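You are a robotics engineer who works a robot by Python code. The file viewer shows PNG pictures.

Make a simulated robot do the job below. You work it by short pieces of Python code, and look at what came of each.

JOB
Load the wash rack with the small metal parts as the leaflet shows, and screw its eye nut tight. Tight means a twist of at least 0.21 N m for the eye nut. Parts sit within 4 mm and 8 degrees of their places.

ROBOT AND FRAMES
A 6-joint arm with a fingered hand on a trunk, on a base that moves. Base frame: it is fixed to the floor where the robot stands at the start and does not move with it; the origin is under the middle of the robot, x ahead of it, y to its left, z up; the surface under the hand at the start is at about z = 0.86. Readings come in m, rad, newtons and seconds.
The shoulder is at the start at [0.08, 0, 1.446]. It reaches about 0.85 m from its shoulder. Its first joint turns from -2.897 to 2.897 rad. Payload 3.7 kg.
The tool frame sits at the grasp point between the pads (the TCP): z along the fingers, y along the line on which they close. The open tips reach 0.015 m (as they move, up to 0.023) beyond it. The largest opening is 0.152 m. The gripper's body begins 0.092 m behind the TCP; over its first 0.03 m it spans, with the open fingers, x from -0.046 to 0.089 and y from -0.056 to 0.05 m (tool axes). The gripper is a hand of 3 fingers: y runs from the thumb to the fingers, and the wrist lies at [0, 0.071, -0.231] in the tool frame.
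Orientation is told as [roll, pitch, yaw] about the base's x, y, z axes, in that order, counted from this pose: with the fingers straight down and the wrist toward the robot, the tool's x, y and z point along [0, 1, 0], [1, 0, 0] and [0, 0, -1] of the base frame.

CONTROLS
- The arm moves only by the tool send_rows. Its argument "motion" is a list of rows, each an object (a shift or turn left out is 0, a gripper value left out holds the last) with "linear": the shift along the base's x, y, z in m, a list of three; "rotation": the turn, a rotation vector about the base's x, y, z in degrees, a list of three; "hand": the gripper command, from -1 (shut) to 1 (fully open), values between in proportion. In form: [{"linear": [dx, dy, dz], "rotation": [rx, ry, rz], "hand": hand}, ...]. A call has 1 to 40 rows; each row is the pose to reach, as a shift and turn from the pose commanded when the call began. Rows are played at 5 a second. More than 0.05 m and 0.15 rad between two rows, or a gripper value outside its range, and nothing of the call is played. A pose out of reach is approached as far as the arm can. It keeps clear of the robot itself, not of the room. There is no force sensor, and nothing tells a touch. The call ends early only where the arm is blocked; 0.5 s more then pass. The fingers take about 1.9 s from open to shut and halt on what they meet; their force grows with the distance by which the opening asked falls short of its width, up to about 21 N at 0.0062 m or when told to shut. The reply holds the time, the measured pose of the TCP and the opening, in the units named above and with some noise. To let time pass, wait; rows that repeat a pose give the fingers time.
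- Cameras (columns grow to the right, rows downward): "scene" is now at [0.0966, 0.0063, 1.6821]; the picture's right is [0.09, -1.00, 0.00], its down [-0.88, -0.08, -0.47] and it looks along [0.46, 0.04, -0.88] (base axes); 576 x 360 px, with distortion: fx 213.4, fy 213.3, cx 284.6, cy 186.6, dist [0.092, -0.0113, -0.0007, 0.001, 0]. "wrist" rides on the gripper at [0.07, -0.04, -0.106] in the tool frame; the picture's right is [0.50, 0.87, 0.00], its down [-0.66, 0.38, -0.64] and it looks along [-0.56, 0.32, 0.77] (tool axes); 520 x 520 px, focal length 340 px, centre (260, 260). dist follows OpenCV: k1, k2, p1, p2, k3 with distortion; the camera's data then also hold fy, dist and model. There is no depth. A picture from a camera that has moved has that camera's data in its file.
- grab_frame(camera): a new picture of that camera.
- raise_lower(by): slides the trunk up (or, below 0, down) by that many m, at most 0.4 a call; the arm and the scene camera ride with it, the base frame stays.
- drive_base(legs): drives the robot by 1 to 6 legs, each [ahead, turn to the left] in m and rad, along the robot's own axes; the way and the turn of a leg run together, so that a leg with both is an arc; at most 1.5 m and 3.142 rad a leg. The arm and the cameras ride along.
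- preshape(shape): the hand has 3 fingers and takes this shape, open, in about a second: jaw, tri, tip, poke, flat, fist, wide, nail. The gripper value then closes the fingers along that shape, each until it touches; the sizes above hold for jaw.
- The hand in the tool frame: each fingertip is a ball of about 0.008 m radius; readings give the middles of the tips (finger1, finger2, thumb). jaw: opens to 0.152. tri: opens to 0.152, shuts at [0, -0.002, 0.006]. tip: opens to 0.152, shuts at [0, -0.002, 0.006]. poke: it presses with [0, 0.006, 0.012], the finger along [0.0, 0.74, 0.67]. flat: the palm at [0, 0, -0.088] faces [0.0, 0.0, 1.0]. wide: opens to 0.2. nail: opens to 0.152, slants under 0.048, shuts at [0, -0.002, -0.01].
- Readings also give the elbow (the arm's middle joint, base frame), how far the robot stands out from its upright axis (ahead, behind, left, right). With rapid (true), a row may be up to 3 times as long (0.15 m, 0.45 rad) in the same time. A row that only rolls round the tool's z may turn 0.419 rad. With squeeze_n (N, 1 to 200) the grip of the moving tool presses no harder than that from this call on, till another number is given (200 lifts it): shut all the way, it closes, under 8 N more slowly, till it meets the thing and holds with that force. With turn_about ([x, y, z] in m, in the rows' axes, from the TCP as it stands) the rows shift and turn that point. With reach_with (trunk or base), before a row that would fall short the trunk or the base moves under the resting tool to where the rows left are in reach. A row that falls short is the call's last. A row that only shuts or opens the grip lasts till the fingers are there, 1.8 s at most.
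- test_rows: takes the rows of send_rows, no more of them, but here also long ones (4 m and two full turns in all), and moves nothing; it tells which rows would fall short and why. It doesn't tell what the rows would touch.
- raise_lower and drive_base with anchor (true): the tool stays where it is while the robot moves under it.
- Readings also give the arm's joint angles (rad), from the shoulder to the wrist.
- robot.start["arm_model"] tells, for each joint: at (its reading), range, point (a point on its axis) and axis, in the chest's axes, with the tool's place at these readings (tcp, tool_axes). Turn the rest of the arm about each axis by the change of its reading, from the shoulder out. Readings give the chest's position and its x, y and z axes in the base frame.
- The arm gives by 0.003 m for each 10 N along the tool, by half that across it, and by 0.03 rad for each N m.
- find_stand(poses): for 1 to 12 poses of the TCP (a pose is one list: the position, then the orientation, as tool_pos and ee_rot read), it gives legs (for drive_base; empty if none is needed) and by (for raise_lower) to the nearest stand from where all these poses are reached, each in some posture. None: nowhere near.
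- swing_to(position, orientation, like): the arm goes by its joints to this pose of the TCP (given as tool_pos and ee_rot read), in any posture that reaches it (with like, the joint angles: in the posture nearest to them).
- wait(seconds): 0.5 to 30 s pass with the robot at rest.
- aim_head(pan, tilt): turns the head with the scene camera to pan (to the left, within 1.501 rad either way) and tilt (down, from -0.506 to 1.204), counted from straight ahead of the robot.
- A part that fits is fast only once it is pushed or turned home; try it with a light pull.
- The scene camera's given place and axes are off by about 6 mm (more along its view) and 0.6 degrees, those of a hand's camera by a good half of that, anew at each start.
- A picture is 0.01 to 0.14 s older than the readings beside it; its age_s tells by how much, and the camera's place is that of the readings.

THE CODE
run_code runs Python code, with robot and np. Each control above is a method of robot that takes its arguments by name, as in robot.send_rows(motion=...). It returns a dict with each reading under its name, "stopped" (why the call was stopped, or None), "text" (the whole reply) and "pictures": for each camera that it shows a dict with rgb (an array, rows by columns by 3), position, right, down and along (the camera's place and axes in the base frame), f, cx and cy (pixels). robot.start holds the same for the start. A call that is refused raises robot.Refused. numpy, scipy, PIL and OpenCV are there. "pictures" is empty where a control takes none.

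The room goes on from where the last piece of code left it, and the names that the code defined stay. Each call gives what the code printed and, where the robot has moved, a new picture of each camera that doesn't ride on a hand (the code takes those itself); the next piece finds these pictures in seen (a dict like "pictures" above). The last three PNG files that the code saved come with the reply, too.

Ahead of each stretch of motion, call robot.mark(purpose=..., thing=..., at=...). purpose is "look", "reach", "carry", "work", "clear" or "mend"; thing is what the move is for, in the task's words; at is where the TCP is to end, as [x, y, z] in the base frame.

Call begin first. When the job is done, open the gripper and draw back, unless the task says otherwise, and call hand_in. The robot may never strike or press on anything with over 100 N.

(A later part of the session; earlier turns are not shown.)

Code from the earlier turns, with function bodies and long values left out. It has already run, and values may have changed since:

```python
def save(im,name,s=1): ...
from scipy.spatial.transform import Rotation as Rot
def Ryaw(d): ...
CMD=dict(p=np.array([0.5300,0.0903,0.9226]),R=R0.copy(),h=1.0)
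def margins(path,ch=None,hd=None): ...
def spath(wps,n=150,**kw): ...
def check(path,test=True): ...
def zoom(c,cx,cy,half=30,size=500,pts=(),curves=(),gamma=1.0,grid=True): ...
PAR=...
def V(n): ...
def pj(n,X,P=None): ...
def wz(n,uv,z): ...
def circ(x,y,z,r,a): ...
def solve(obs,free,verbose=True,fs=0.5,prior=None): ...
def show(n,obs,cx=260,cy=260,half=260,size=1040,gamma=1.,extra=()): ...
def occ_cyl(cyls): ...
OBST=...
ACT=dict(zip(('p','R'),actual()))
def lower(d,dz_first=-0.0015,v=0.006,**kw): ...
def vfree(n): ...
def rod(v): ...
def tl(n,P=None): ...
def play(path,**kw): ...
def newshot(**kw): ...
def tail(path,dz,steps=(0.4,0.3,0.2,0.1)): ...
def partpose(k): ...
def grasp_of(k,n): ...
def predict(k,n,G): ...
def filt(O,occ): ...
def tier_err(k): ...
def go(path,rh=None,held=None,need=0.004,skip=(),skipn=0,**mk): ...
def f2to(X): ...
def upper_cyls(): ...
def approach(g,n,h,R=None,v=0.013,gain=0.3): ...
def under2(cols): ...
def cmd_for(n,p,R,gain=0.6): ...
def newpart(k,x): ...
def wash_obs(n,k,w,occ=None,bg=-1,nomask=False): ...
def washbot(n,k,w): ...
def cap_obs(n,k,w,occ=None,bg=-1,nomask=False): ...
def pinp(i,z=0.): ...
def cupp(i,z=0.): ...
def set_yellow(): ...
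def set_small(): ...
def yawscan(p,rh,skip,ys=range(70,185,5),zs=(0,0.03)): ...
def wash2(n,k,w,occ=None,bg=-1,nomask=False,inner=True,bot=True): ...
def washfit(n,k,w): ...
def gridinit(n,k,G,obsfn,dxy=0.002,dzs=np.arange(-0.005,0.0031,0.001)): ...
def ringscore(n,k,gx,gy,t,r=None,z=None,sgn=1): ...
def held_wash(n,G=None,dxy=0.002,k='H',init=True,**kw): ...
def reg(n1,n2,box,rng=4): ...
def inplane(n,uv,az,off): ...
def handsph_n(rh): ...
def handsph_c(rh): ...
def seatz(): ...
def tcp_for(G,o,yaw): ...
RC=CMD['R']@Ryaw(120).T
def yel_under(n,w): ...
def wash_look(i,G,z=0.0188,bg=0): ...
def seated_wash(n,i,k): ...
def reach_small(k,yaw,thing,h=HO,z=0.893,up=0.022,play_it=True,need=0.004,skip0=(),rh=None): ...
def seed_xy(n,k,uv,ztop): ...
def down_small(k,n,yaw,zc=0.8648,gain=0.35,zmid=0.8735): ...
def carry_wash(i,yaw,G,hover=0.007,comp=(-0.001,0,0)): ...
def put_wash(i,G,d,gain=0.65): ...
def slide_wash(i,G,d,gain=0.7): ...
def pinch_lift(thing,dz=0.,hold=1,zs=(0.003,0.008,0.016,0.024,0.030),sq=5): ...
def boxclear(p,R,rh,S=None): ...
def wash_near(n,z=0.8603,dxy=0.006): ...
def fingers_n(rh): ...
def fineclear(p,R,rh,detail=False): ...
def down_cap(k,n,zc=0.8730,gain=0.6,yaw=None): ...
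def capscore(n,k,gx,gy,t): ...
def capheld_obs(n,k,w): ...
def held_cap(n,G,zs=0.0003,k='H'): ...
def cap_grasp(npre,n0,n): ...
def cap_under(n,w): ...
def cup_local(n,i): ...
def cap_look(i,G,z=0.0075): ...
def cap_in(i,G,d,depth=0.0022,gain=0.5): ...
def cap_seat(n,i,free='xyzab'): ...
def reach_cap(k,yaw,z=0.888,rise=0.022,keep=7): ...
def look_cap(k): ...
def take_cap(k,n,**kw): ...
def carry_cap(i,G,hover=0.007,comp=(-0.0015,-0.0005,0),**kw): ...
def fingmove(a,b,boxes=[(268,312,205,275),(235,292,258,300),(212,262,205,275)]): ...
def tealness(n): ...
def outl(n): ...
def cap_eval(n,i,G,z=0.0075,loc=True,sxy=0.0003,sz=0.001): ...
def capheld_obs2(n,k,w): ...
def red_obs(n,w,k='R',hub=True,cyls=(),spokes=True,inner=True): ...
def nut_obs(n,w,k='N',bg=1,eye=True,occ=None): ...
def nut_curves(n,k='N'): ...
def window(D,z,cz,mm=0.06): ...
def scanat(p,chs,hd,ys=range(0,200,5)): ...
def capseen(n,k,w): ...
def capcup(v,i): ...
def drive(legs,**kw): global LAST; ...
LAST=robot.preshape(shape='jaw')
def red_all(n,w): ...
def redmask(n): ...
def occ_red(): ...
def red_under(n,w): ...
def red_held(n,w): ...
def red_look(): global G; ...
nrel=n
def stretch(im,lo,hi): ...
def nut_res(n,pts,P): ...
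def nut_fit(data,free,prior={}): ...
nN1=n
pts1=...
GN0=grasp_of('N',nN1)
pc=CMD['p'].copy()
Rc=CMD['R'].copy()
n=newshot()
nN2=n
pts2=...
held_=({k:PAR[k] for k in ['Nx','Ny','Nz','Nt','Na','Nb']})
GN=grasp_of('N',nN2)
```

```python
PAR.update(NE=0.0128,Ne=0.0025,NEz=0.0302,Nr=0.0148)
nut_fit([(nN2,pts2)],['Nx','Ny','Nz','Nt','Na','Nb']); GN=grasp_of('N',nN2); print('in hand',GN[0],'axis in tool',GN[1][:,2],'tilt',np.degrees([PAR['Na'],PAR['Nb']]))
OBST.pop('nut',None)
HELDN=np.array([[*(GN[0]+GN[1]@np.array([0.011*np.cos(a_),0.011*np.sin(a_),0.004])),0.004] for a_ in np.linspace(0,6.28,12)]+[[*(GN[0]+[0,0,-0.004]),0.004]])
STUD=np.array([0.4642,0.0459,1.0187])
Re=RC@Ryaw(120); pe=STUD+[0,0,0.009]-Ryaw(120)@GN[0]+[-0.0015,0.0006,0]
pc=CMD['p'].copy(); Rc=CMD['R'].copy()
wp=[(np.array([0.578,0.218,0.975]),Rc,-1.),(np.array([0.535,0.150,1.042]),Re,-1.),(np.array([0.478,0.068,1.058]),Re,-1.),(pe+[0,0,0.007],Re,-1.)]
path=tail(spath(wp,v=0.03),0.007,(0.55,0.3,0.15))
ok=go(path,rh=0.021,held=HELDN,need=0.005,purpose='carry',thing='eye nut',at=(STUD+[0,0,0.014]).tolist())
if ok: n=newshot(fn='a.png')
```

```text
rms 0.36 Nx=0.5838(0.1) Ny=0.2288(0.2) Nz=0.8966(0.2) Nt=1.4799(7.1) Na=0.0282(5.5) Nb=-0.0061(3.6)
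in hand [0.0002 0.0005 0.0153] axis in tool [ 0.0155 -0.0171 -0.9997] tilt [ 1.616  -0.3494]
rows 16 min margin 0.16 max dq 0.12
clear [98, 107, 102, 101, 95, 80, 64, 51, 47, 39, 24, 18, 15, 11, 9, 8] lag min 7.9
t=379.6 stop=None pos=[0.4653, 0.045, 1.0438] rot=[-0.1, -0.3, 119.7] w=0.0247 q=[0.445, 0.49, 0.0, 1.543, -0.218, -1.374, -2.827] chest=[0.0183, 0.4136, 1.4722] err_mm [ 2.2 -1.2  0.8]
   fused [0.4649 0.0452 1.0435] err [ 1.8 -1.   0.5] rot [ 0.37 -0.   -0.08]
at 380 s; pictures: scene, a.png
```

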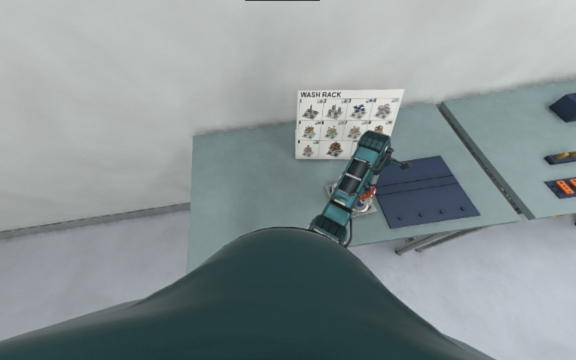

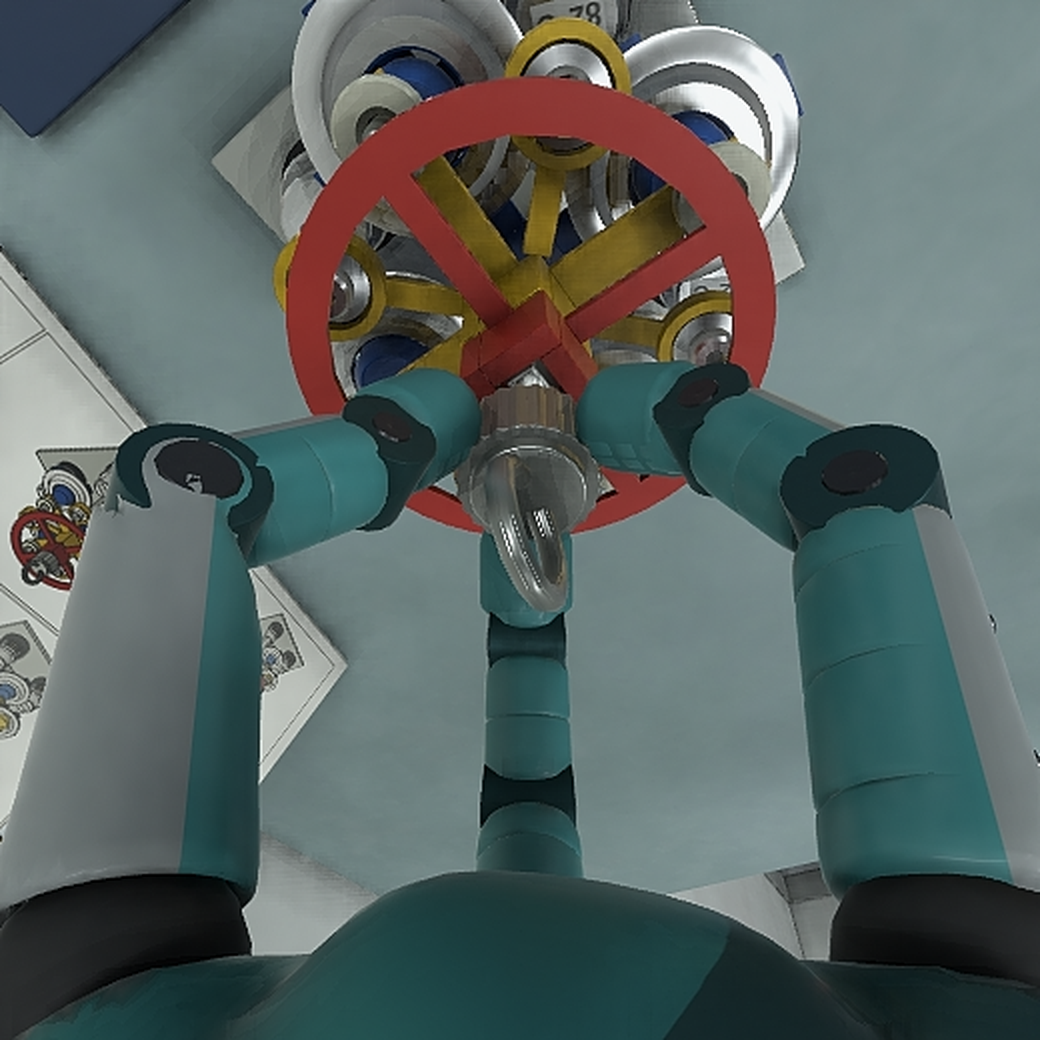

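```python
def nutocc():
    c=partpose('N')[0]; return occ_cyl([(c[0],c[1],0.0165,c[2]-0.001,c[2]+0.02),(c[0],c[1],0.017,c[2]+0.02,c[2]+0.047),(PAR['rx'],PAR['ry'],0.0052,1.0,1.02)])
def top_obs(n,w,nut=True):
    O=red_under(n,w)+red_held(n,w)
    return filt(O,nutocc()) if nut else O
nN3=n; predict('N',n,GN)
PAR.update(Rx=0.4644,Ry=0.0463,Rz=0.9864,Ra=0.,Rb=0.)
for w in (4,2):
    Oa=top_obs(nrel,w,False); Ob=top_obs(n,w)
    r=solve(Oa+Ob,vfree(nrel)+vfree(n)+['Rx','Ry','Rz','Rt','Ra','Rb','RR','Rri','Rhh'],verbose=(w==2))
tier_err('R')
print('stud from close view',wz(nrel,(265.1,261.3),1.0187))
predict('N',n,GN); print('nut',partpose('N')[0],np.degrees([PAR['Na'],PAR['Nb']]),'true-cmd',(tl(n)[0]-CMD['p'])*1e3)
t_=np.linspace(0,6.28,30)
save(show(n,Ob,265,160,150,1100),'a.png')
save(zoom(V(n),265,230,80,1100,curves=nut_curves(n)+[pj(n,circ(PAR['rx'],PAR['ry'],1.005,0.004,t_))],gamma=.8),'b.png')
```

```text
n 383 med|r| 0.24 out 0.05 W167_x=0.0006(0.1) W167_y=0.0007(0.1) W167_z=0.0005(0.2) W167_a=0.0003(0.8) W167_b=-0.0001(0.8) W167_c=-0.0001(0.7) W173_x=0.0007(0.1) W173_y=0.0007(0.1) W173_z=0.0001(0.2) W173_a=0.0002(0.8) W173_b=-0.0004(0.8) W173_c=0.0001(0.7) Rx=0.4640(0.2) Ry=0.0469(0.2) Rz=0.9862(0.5) Rt=0.0883(2.2) Ra=0.0036(2.5) Rb=-0.0049(2.5) RR=0.0632(0.2) Rri=0.0527(0.2) Rhh=0.0203(0.2)
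R offset mm [-0.3   1.22] z 0.9862 yaw 0.04 tilt [ 0.21 -0.28]
stud from close view [0.4641 0.046  1.0187]
nut [0.4652 0.0463 1.0283] [ 1.6745 -0.3141] true-cmd [ 2.4617 -0.3514  0.6173]
at 380 s; pictures: a.png, b.png
```

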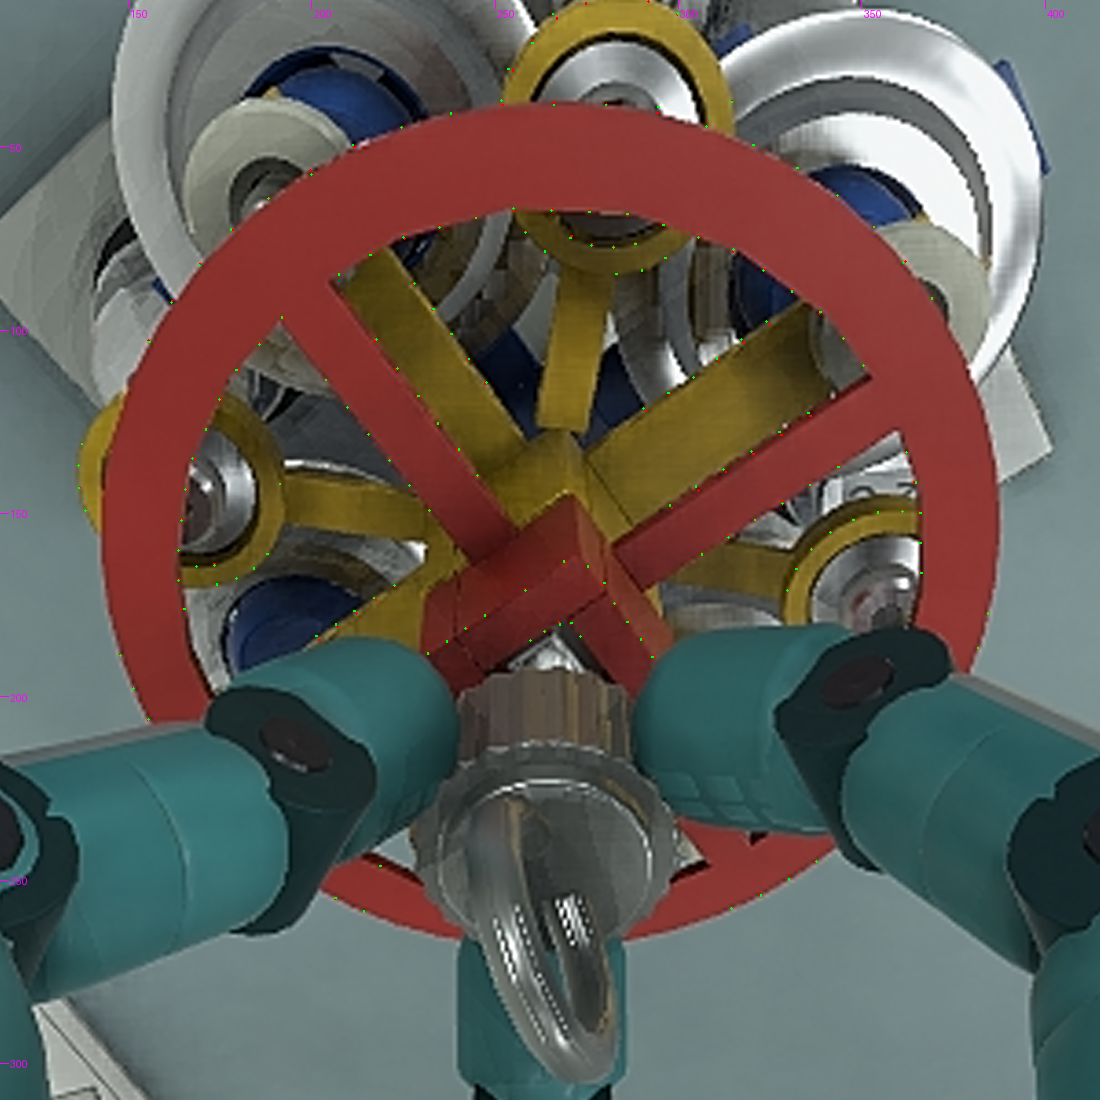

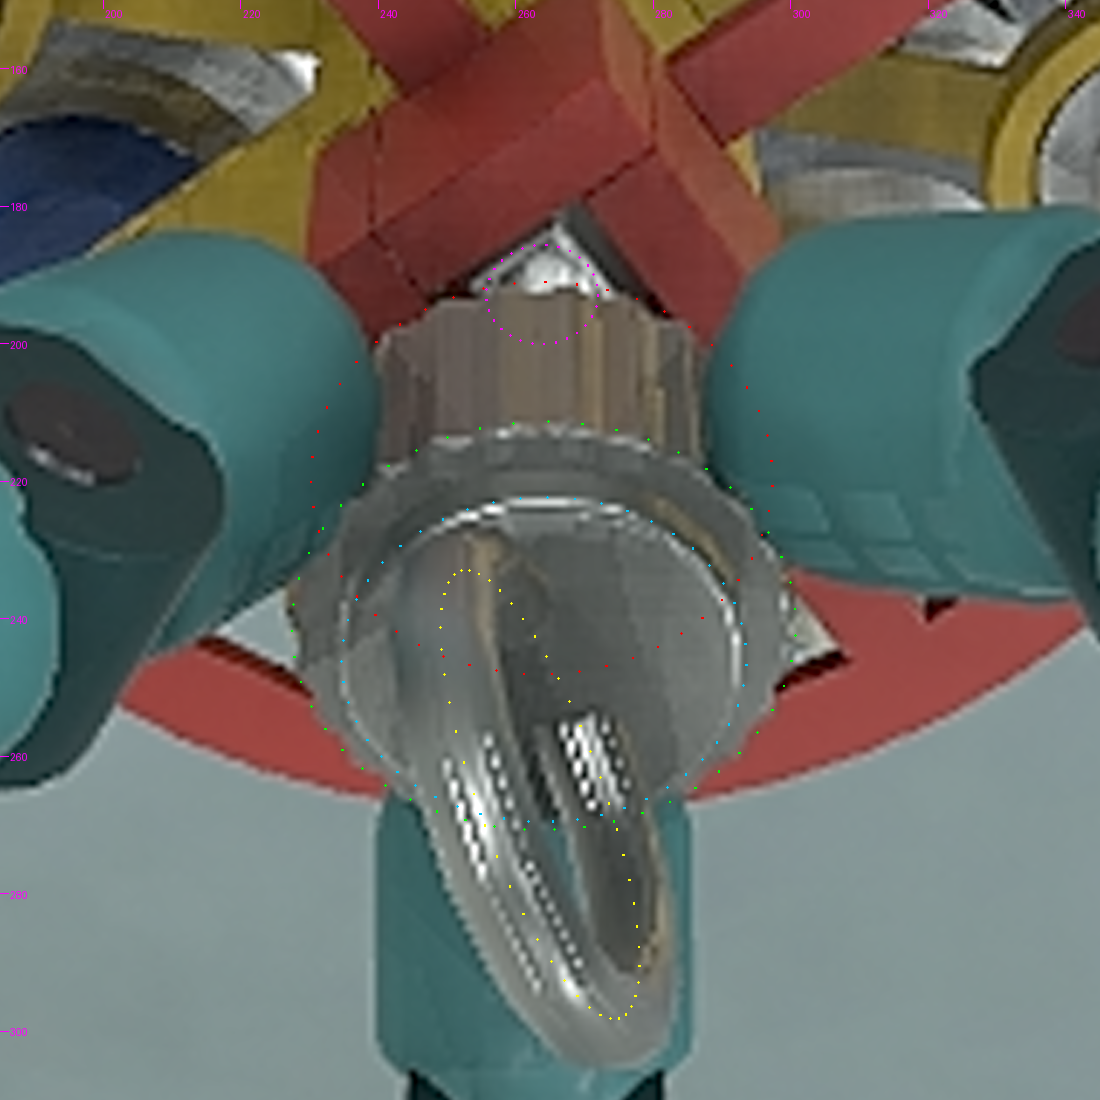

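```python
save(stretch(zoom(V(n),265,245,65,1300),30,200),'a.png')
```

```text
at 380 s; pictures: a.png
```

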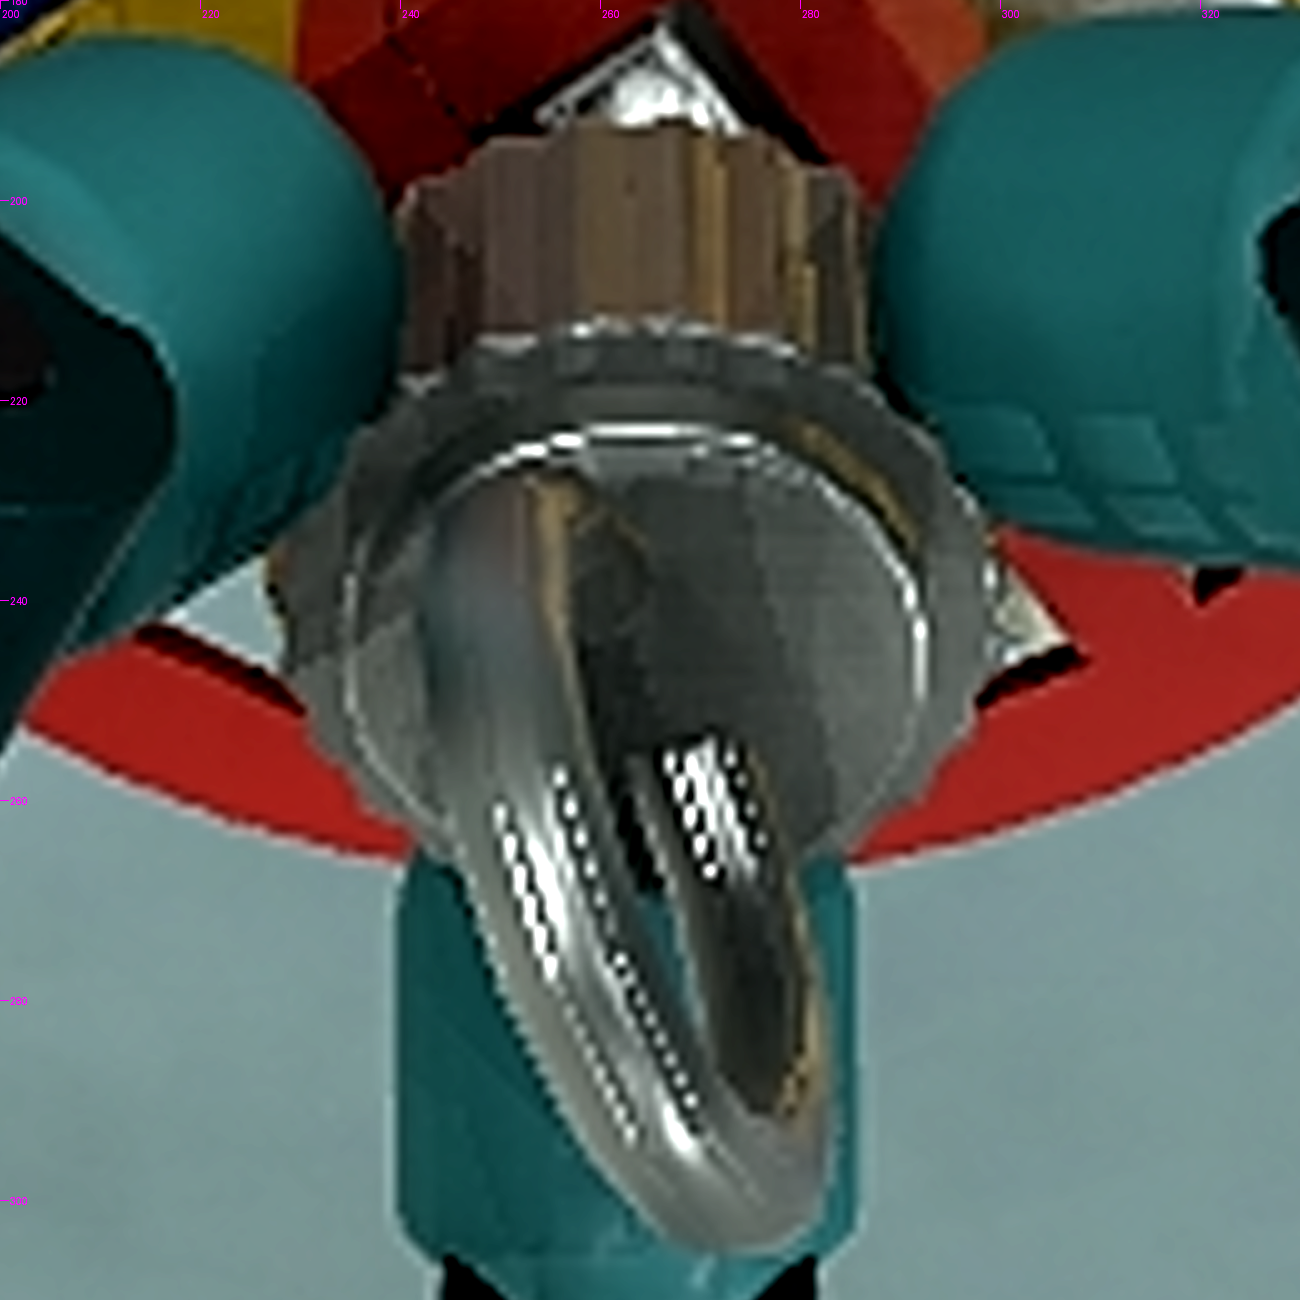

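```python
pts3=dict(bot=[(258,192.2),(267,192),(248.5,193.8),(240.5,198.2),(276.5,193.5),(284.5,197.3)],
top=[(258,211.7),(267.5,211.3),(248,213.3),(240,217.5),(277,213.3),(285,217),(293,223.5),(298.3,230),(300.3,237.5),(299.7,245),(297.5,252),(292,260),(226.5,238),(228,246.5),(230.7,254),(236,261.3),(243,266),(233.5,224)],
boss=[(263,222.7),(256,223.7),(272,223.5),(252,224.7),(286,231),(290.5,237.5),(292.3,243),(291.8,249),(289,256),(234.7,238),(234.5,246),(236,253.5),(240,260)],
eye=[(242,243),(243.3,255),(247,270),(252,283),(258,294),(266,302.5),(273,305.3),(280,303),(283.3,296),(283,285),(281,273)])
nut_fit([(nN3,pts3)],['Nx','Ny','Nz','Nt','Na','Nb']); GN3=grasp_of('N',nN3); print('in hand',GN3[0],'axis in tool',GN3[1][:,2],'tilt',np.degrees([PAR['Na'],PAR['Nb']]))
print('offset from stud',((partpose('N')[0]-STUD)*1e3).round(2))
# the same with the depth tied to the grip height
PAR['Nz']=tl(nN3)[0][2]-0.0160
nut_fit([(nN3,pts3)],['Nx','Ny','Nt','Na','Nb']); GN3b=grasp_of('N',nN3); print('in hand',GN3b[0],'axis in tool',GN3b[1][:,2],'tilt',np.degrees([PAR['Na'],PAR['Nb']]))
print('offset from stud',((partpose('N')[0]-STUD)*1e3).round(2))
ft=np.mean([robot.grab_frame(camera='wrist')['fingertips'] for i in range(3)],axis=0); print(ft)
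```

```text
rms 0.41 Nx=0.4654(0.1) Ny=0.0461(0.2) Nz=1.0284(0.3) Nt=1.4697(6.5) Na=0.0273(6.1) Nb=-0.0060(3.6)
in hand [0.0001 0.0002 0.0153] axis in tool [ 0.015  -0.0152 -0.9998] tilt [ 1.5666 -0.3411]
offset from stud [1.21 0.18 9.68]
rms 0.46 Nx=0.4656(0.1) Ny=0.0464(0.2) Nt=1.4724(6.7) Na=0.0237(6.8) Nb=-0.0023(3.6)
in hand [-0.0003  0.0005  0.016 ] axis in tool [ 0.0101 -0.0138 -0.9999] tilt [ 1.358  -0.1346]
offset from stud [1.38 0.55 8.95]
Traceback (most recent call last):
  File "code238", line 11, in <module>
    ft=np.mean([robot.grab_frame(camera='wrist')['fingertips'] for i in range(3)],axis=0); print(ft)
                ~~~~~~~~~~~~~~~~~~~~~~~~~~~~~~~~^^^^^^^^^^^^^^
KeyError: 'fingertips'
at 380 s; pictures: none, as the robot has not moved
```

```python
GN=((GN3[0]+GN3b[0])/2,GN3b[1])
pc=CMD['p'].copy(); Rc=CMD['R'].copy(); pth=[]
for f in (0.35,0.7,0.9,1.0):
    g_=min(1,f*1.45); Rr_=rod(np.radians([-1.3*g_,0.2*g_,0]))@Rc
    pth.append((pc+Rc@GN[0]-Rr_@GN[0]+np.array([-0.0009,-0.0002,0])*g_-[0,0,0.0072*f],Rr_,-1.0))
play(pth)
def nut_look(G=None,half=65):
    n=newshot()
    if G is not None: predict('N',n,G)
    for w in (4,2):
        O=top_obs(n,w); r=solve(O,vfree(n),verbose=False)
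    if G is not None: predict('N',n,G)
    print(n,'n',len(r),'med',np.median(np.abs(r)).round(2),'true-cmd',((tl(n)[0]-CMD['p'])*1e3).round(1),'nut-stud (by grip)',((partpose('N')[0]-STUD)*1e3).round(2),'tilt',np.degrees([PAR['Na'],PAR['Nb']]).round(2))
    save(stretch(zoom(V(n),265,245,half,1300,curves=nut_curves(n)),30,200),'a.png'); return n
n=nut_look(GN)
```

```text
t=380.9 stop=None pos=[0.4656, 0.0461, 1.0351] rot=[0.6, 0.6, 119.7] w=0.0253 q=[0.438, 0.473, 0.0, 1.538, -0.241, -1.34, -2.82] chest=[0.0184, 0.4136, 1.4722] err_mm [ 3.3 -0.2 -0.7]
   fused [0.4651 0.0454 1.035 ] err [ 2.8 -0.9 -0.9] rot [ 0.46 -0.04 -0.11]
W174 n 147 med 0.26 true-cmd [ 2.7 -0.8 -0.4] nut-stud (by grip) [ 0.64 -0.3   1.1 ] tilt [0.13 0.05]
at 381 s; pictures: scene, a.png
```

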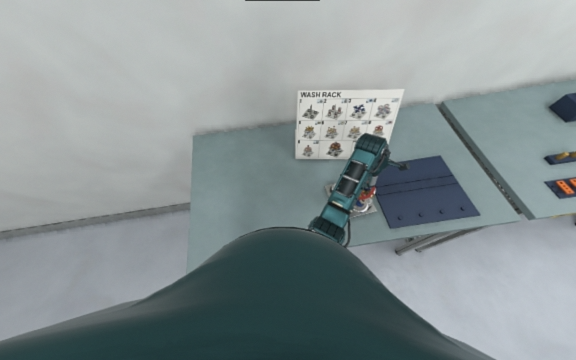

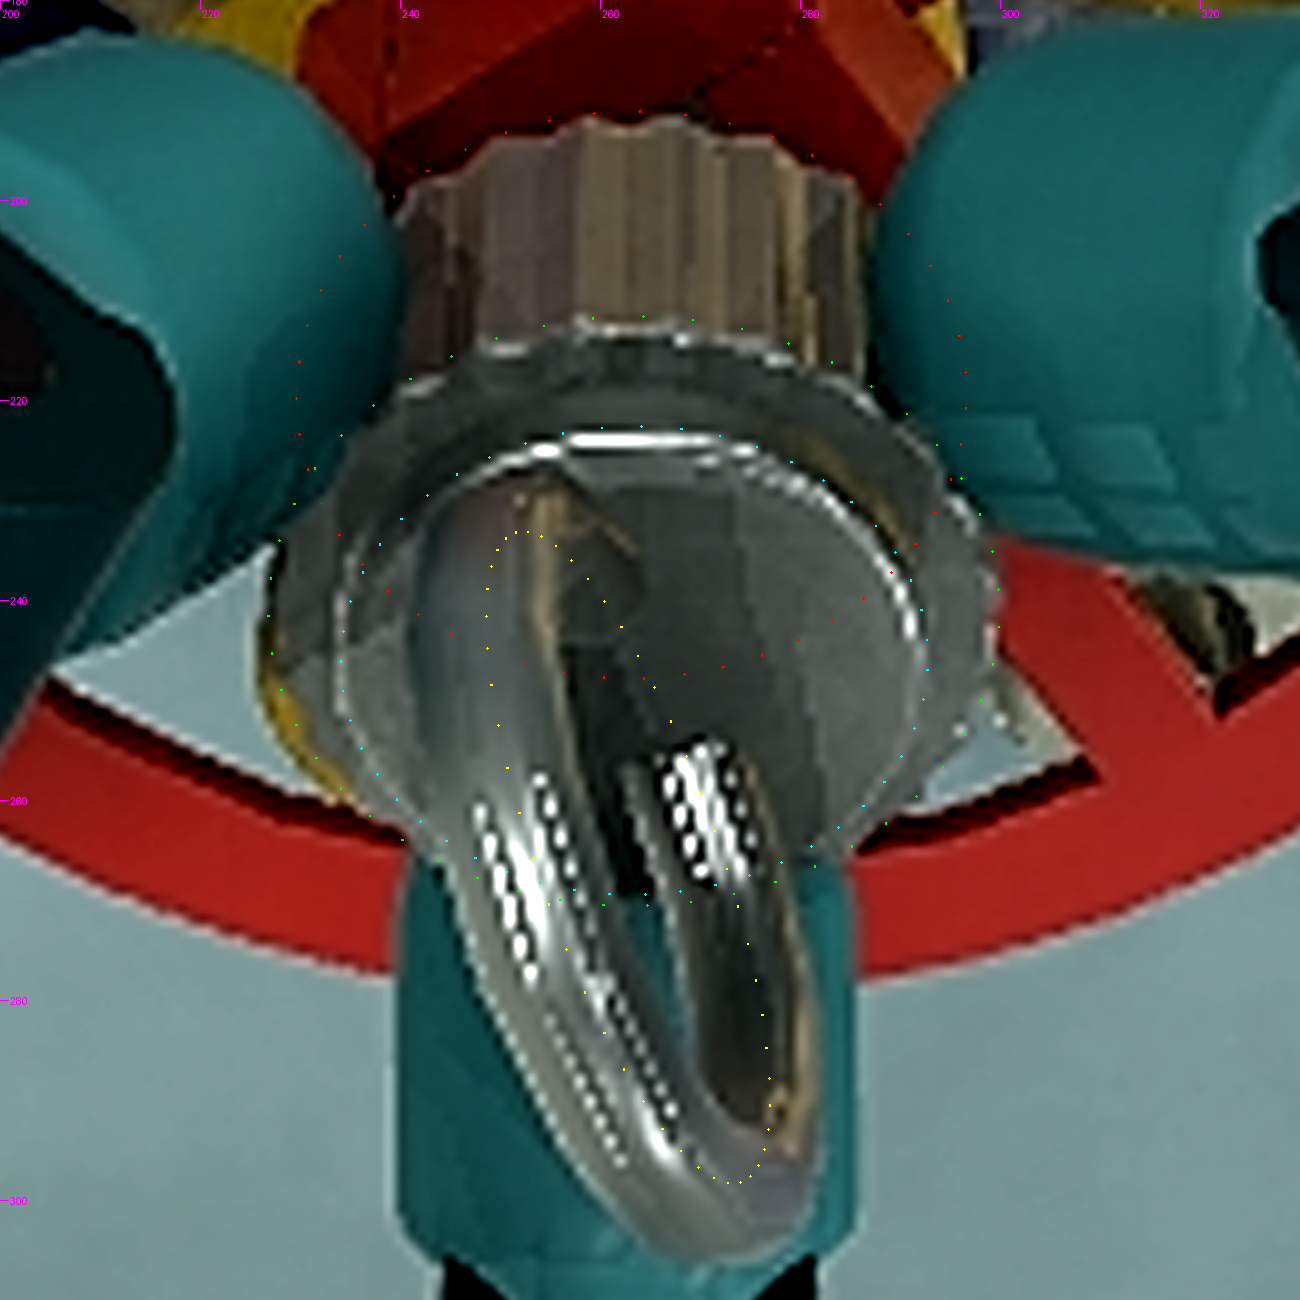

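```python
z0=ACT['p'][2]
lower([-0.0004,0.0002,-0.0045],dz_first=-0.0005,v=0.0014)
print('went',round((z0-ACT['p'][2])*1e3,1))
n=nut_look(GN)
```

```text
t=382.2 stop=None pos=[0.4638, 0.0466, 1.0312] rot=[0.6, 0.6, 119.7] w=0.0253 q=[0.436, 0.468, 0.0, 1.534, -0.243, -1.332, -2.819] chest=[0.0184, 0.4136, 1.4722] err_mm [ 1.9  0.1 -0.1]
   fused [0.4638 0.0462 1.032 ] err [ 1.9 -0.4  0.7] rot [ 0.43 -0.01 -0.12]
went 2.9
W175 n 144 med 0.26 true-cmd [ 2.5 -0.2  1. ] nut-stud (by grip) [ 0.03  0.51 -2.05] tilt [0.1  0.06]
at 382 s; pictures: scene, a.png
```

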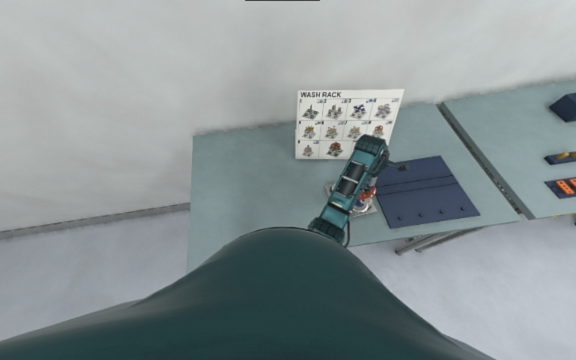

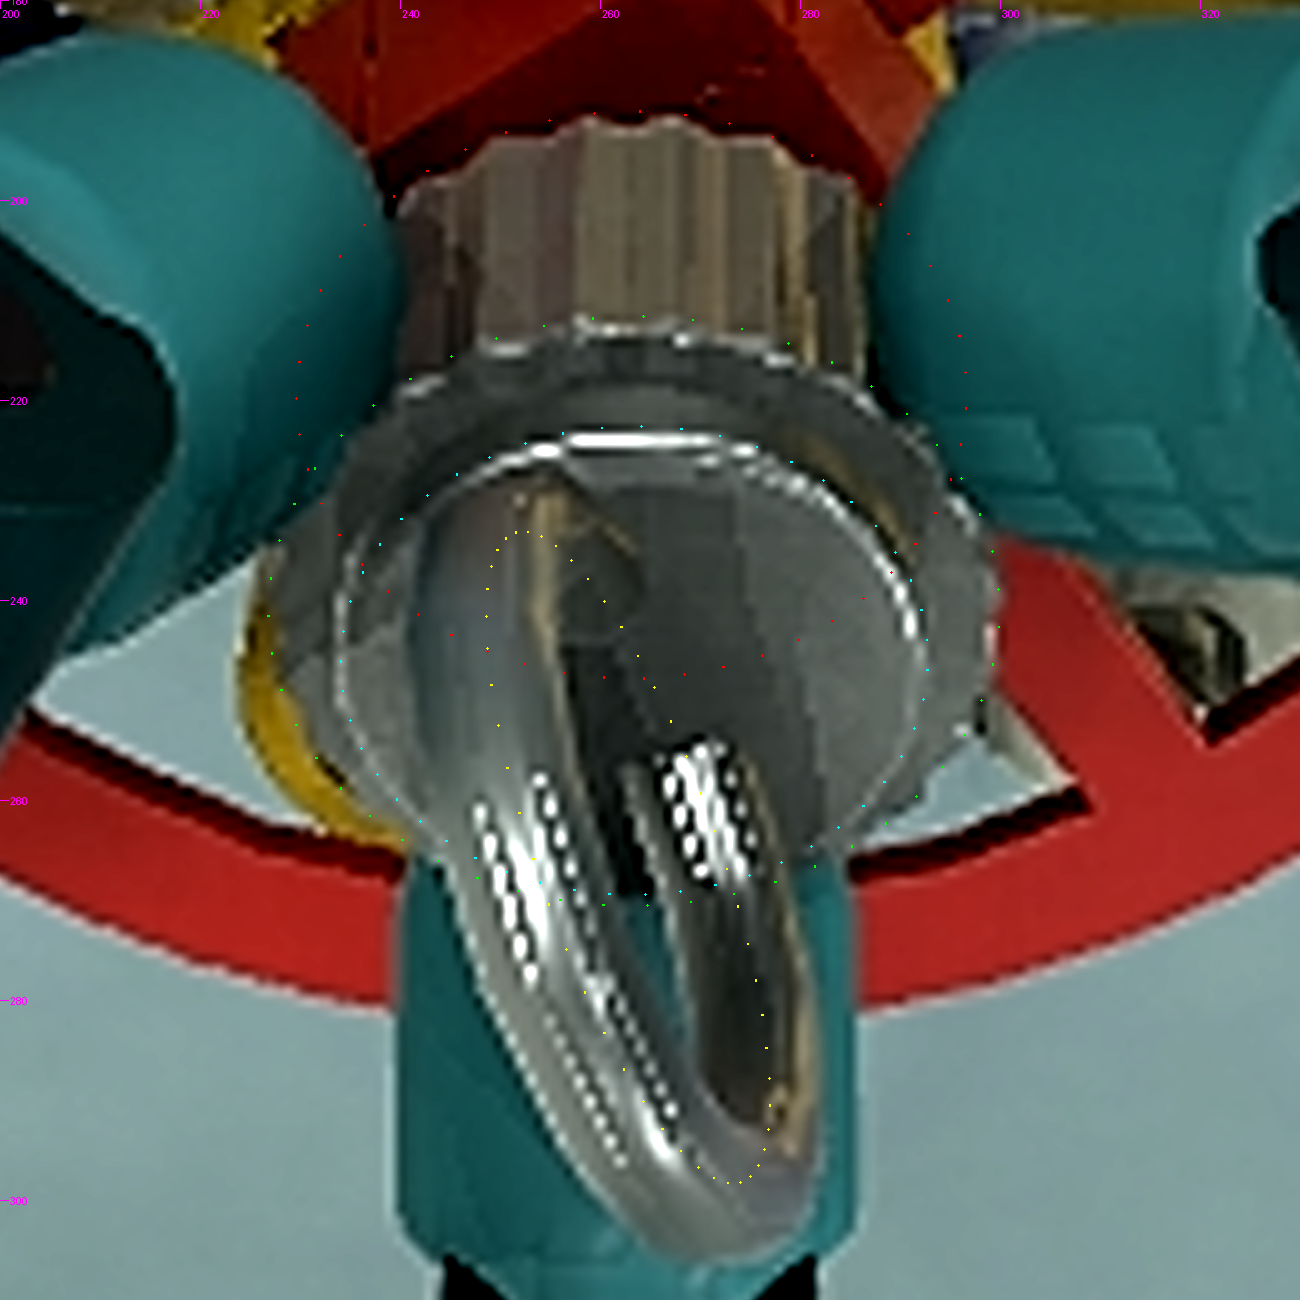

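```python
z0=ACT['p'][2]; pc=CMD['p'].copy(); Rc=CMD['R'].copy()
play([(pc-[0,0,z],Rc,-1.) for z in (0.0012,0.0024,0.0034,0.004)])
print('went',round((z0-ACT['p'][2])*1e3,1)); print(LAST['fingertips'])
n=nut_look(GN)
```

```text
t=383.5 stop=None pos=[0.4642, 0.0455, 1.0288] rot=[0.6, 0.6, 119.7] w=0.0248 q=[0.438, 0.464, 0.0, 1.527, -0.241, -1.319, -2.817] chest=[0.0178, 0.4133, 1.4733] err_mm [ 2.3 -1.   1.5]
   fused [0.4633 0.0455 1.029 ] err [ 1.4 -1.   1.6] rot [ 0.42 -0.05 -0.06]
went 3.1
[[0.0181, 0.0105, 0.0066], [-0.0183, 0.0094, 0.0057], [0.0009, -0.02, 0.0063]]
W176 n 140 med 0.3 true-cmd [ 2.2 -0.5  1.5] nut-stud (by grip) [-0.23  0.22 -5.55] tilt [0.1  0.02]
at 383 s; pictures: scene, a.png
```

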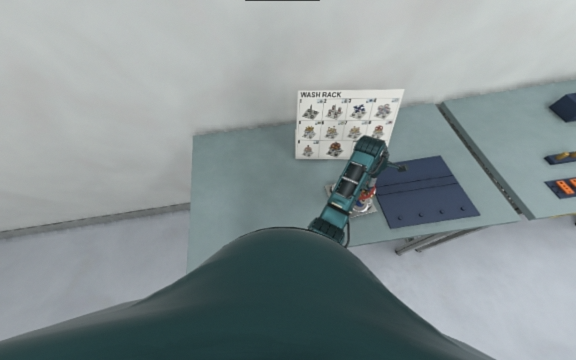

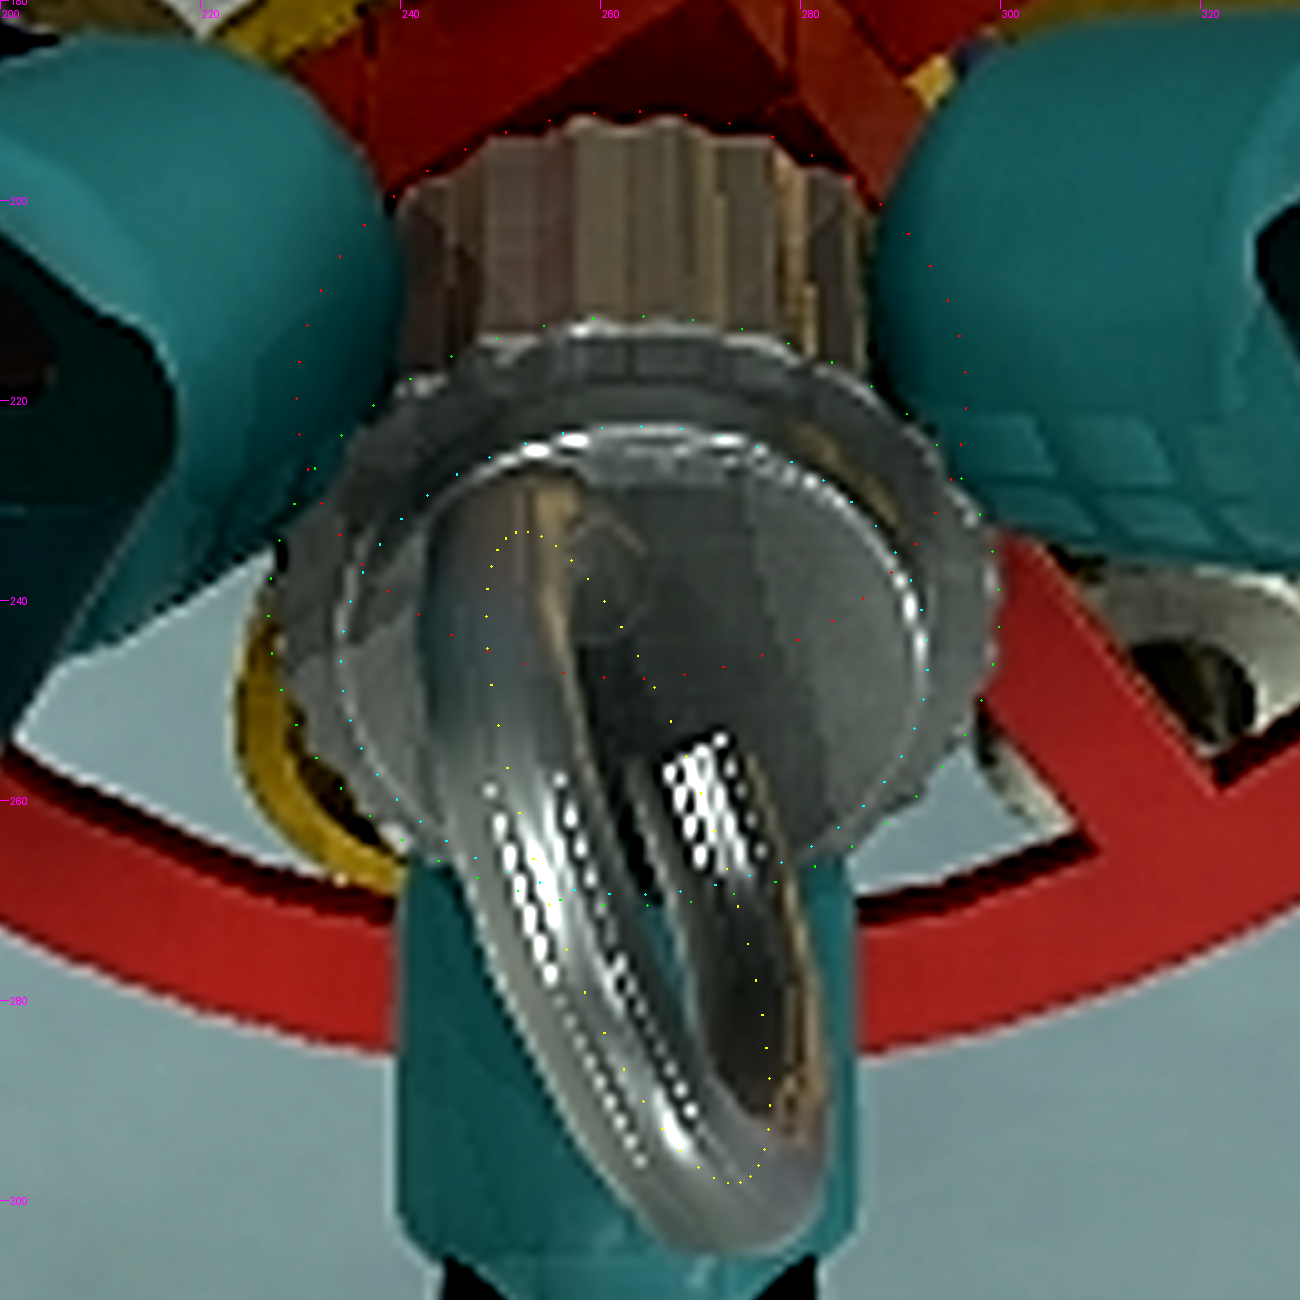

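```python
z0=tl(n)[0][2]; pc=CMD['p'].copy(); Rc=CMD['R'].copy()
play([(pc-[0,0,z],Rc,-1.) for z in (0.0012,0.0024,0.0035)])
print(LAST['fingertips'])
n=nut_look(GN); print('went',round((z0-tl(n)[0][2])*1e3,1))
```

```text
t=384.6 stop=None pos=[0.4637, 0.0456, 1.0263] rot=[0.5, 0.9, 119.7] w=0.0248 q=[0.438, 0.461, 0.0, 1.52, -0.243, -1.307, -2.813] chest=[0.019, 0.4145, 1.4733] err_mm [ 1.8 -0.9  2.5]
   fused [0.4643 0.0458 1.0264] err [ 2.4 -0.7  2.6] rot [ 0.26 -0.2  -0.04]
[[0.017, 0.0101, 0.0061], [-0.0183, 0.0094, 0.0057], [0.0009, -0.02, 0.0063]]
W177 n 143 med 0.28 true-cmd [ 2.5 -0.5  2.7] nut-stud (by grip) [ 0.1   0.15 -7.85] tilt [-0.06 -0.11]
went 2.3
at 385 s; pictures: scene, a.png
```

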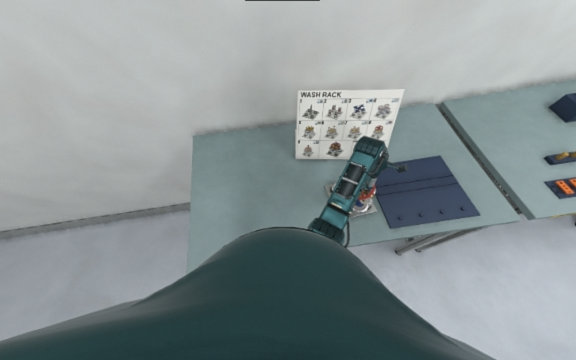

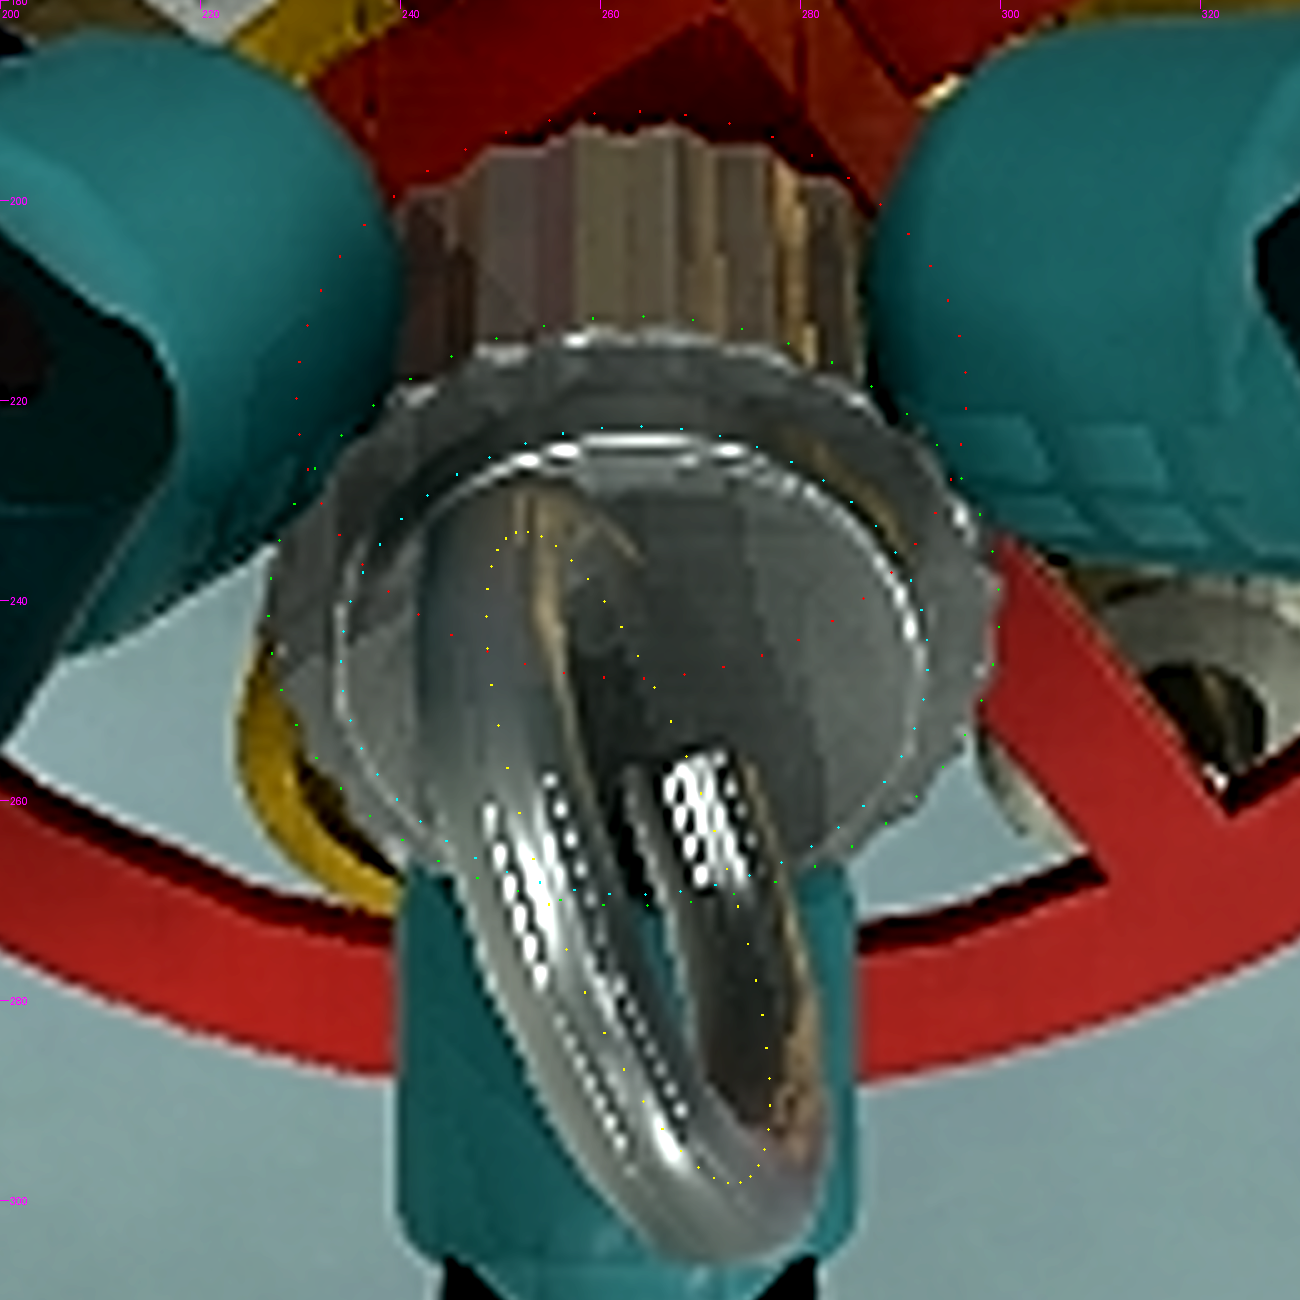

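```python
print(np.degrees(Rot.from_matrix(RC).as_rotvec()))
def Rzd(a): return Rot.from_euler('z',a,degrees=True).as_matrix()
def prof(total,step=7.5,ramp=(0.45,0.8)):
    "angles of a smooth stroke"
    r=np.array(ramp); m=max(0,int(np.ceil(abs(total)/step-2*r.sum()))); s=np.r_[r,np.ones(m),r[::-1]]; return np.cumsum(s)/s.sum()
def stroke(ang,dz=0.,dxy=(0,0),h=None,g=None,step=7.5,ramp=(0.45,0.8),start=None):
    p_,R_,h_=(CMD['p'],CMD['R'],CMD['h']) if start is None else start; g=GN[0] if g is None else g; c=p_+R_@g; out=[]
    for f in prof(ang,step,ramp):
        Rn=RC@Rzd(ang*f)@RC.T@R_; out.append((c+f*np.array([*dxy,dz])-Rn@g,Rn,h_ if h is None else h))
    return out
nS0=n
pth=stroke(-90,dz=-0.0003); m=check(pth); print(margins(pth)[0].round(2))
robot.mark(purpose='work',thing='eye nut',at=pth[-1][0].tolist())
play(pth); print(LAST['fingertips'])
predict('N',nS0,GN); n=nut_look(GN); nS1=n
save(V(n)['rgb'],'b.png',2)
```

```text
[ 0.   0.  -0.2]
rows 14 min margin 0.07 max dq 0.13
every row is in reach
[0.25 0.35 0.48 0.58 0.53 0.47 0.41 0.36 0.3  0.24 0.18 0.13 0.09 0.07]
t=388.1 stop=None pos=[0.4646, 0.0465, 1.0266] rot=[0.6, 1.0, 29.9] w=0.0251 q=[0.36, 0.812, 0.0, 0.857, -0.688, -1.932, -1.311] chest=[0.0173, 0.4137, 1.4725] err_mm [2.9 0.1 3.1]
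   fused [0.4635 0.0459 1.0254] err [ 1.7 -0.5  1.9] rot [-0.17 -0.15  0.01]
[[0.0179, 0.0096, 0.0058], [-0.0183, 0.0094, 0.0057], [0.0001, -0.0191, 0.0064]]
W178 n 148 med 0.34 true-cmd [ 2.2 -0.4  2.3] nut-stud (by grip) [-0.22  0.12 -8.49] tilt [-0.08  0.16]
at 388 s; pictures: scene, a.png, b.png
```

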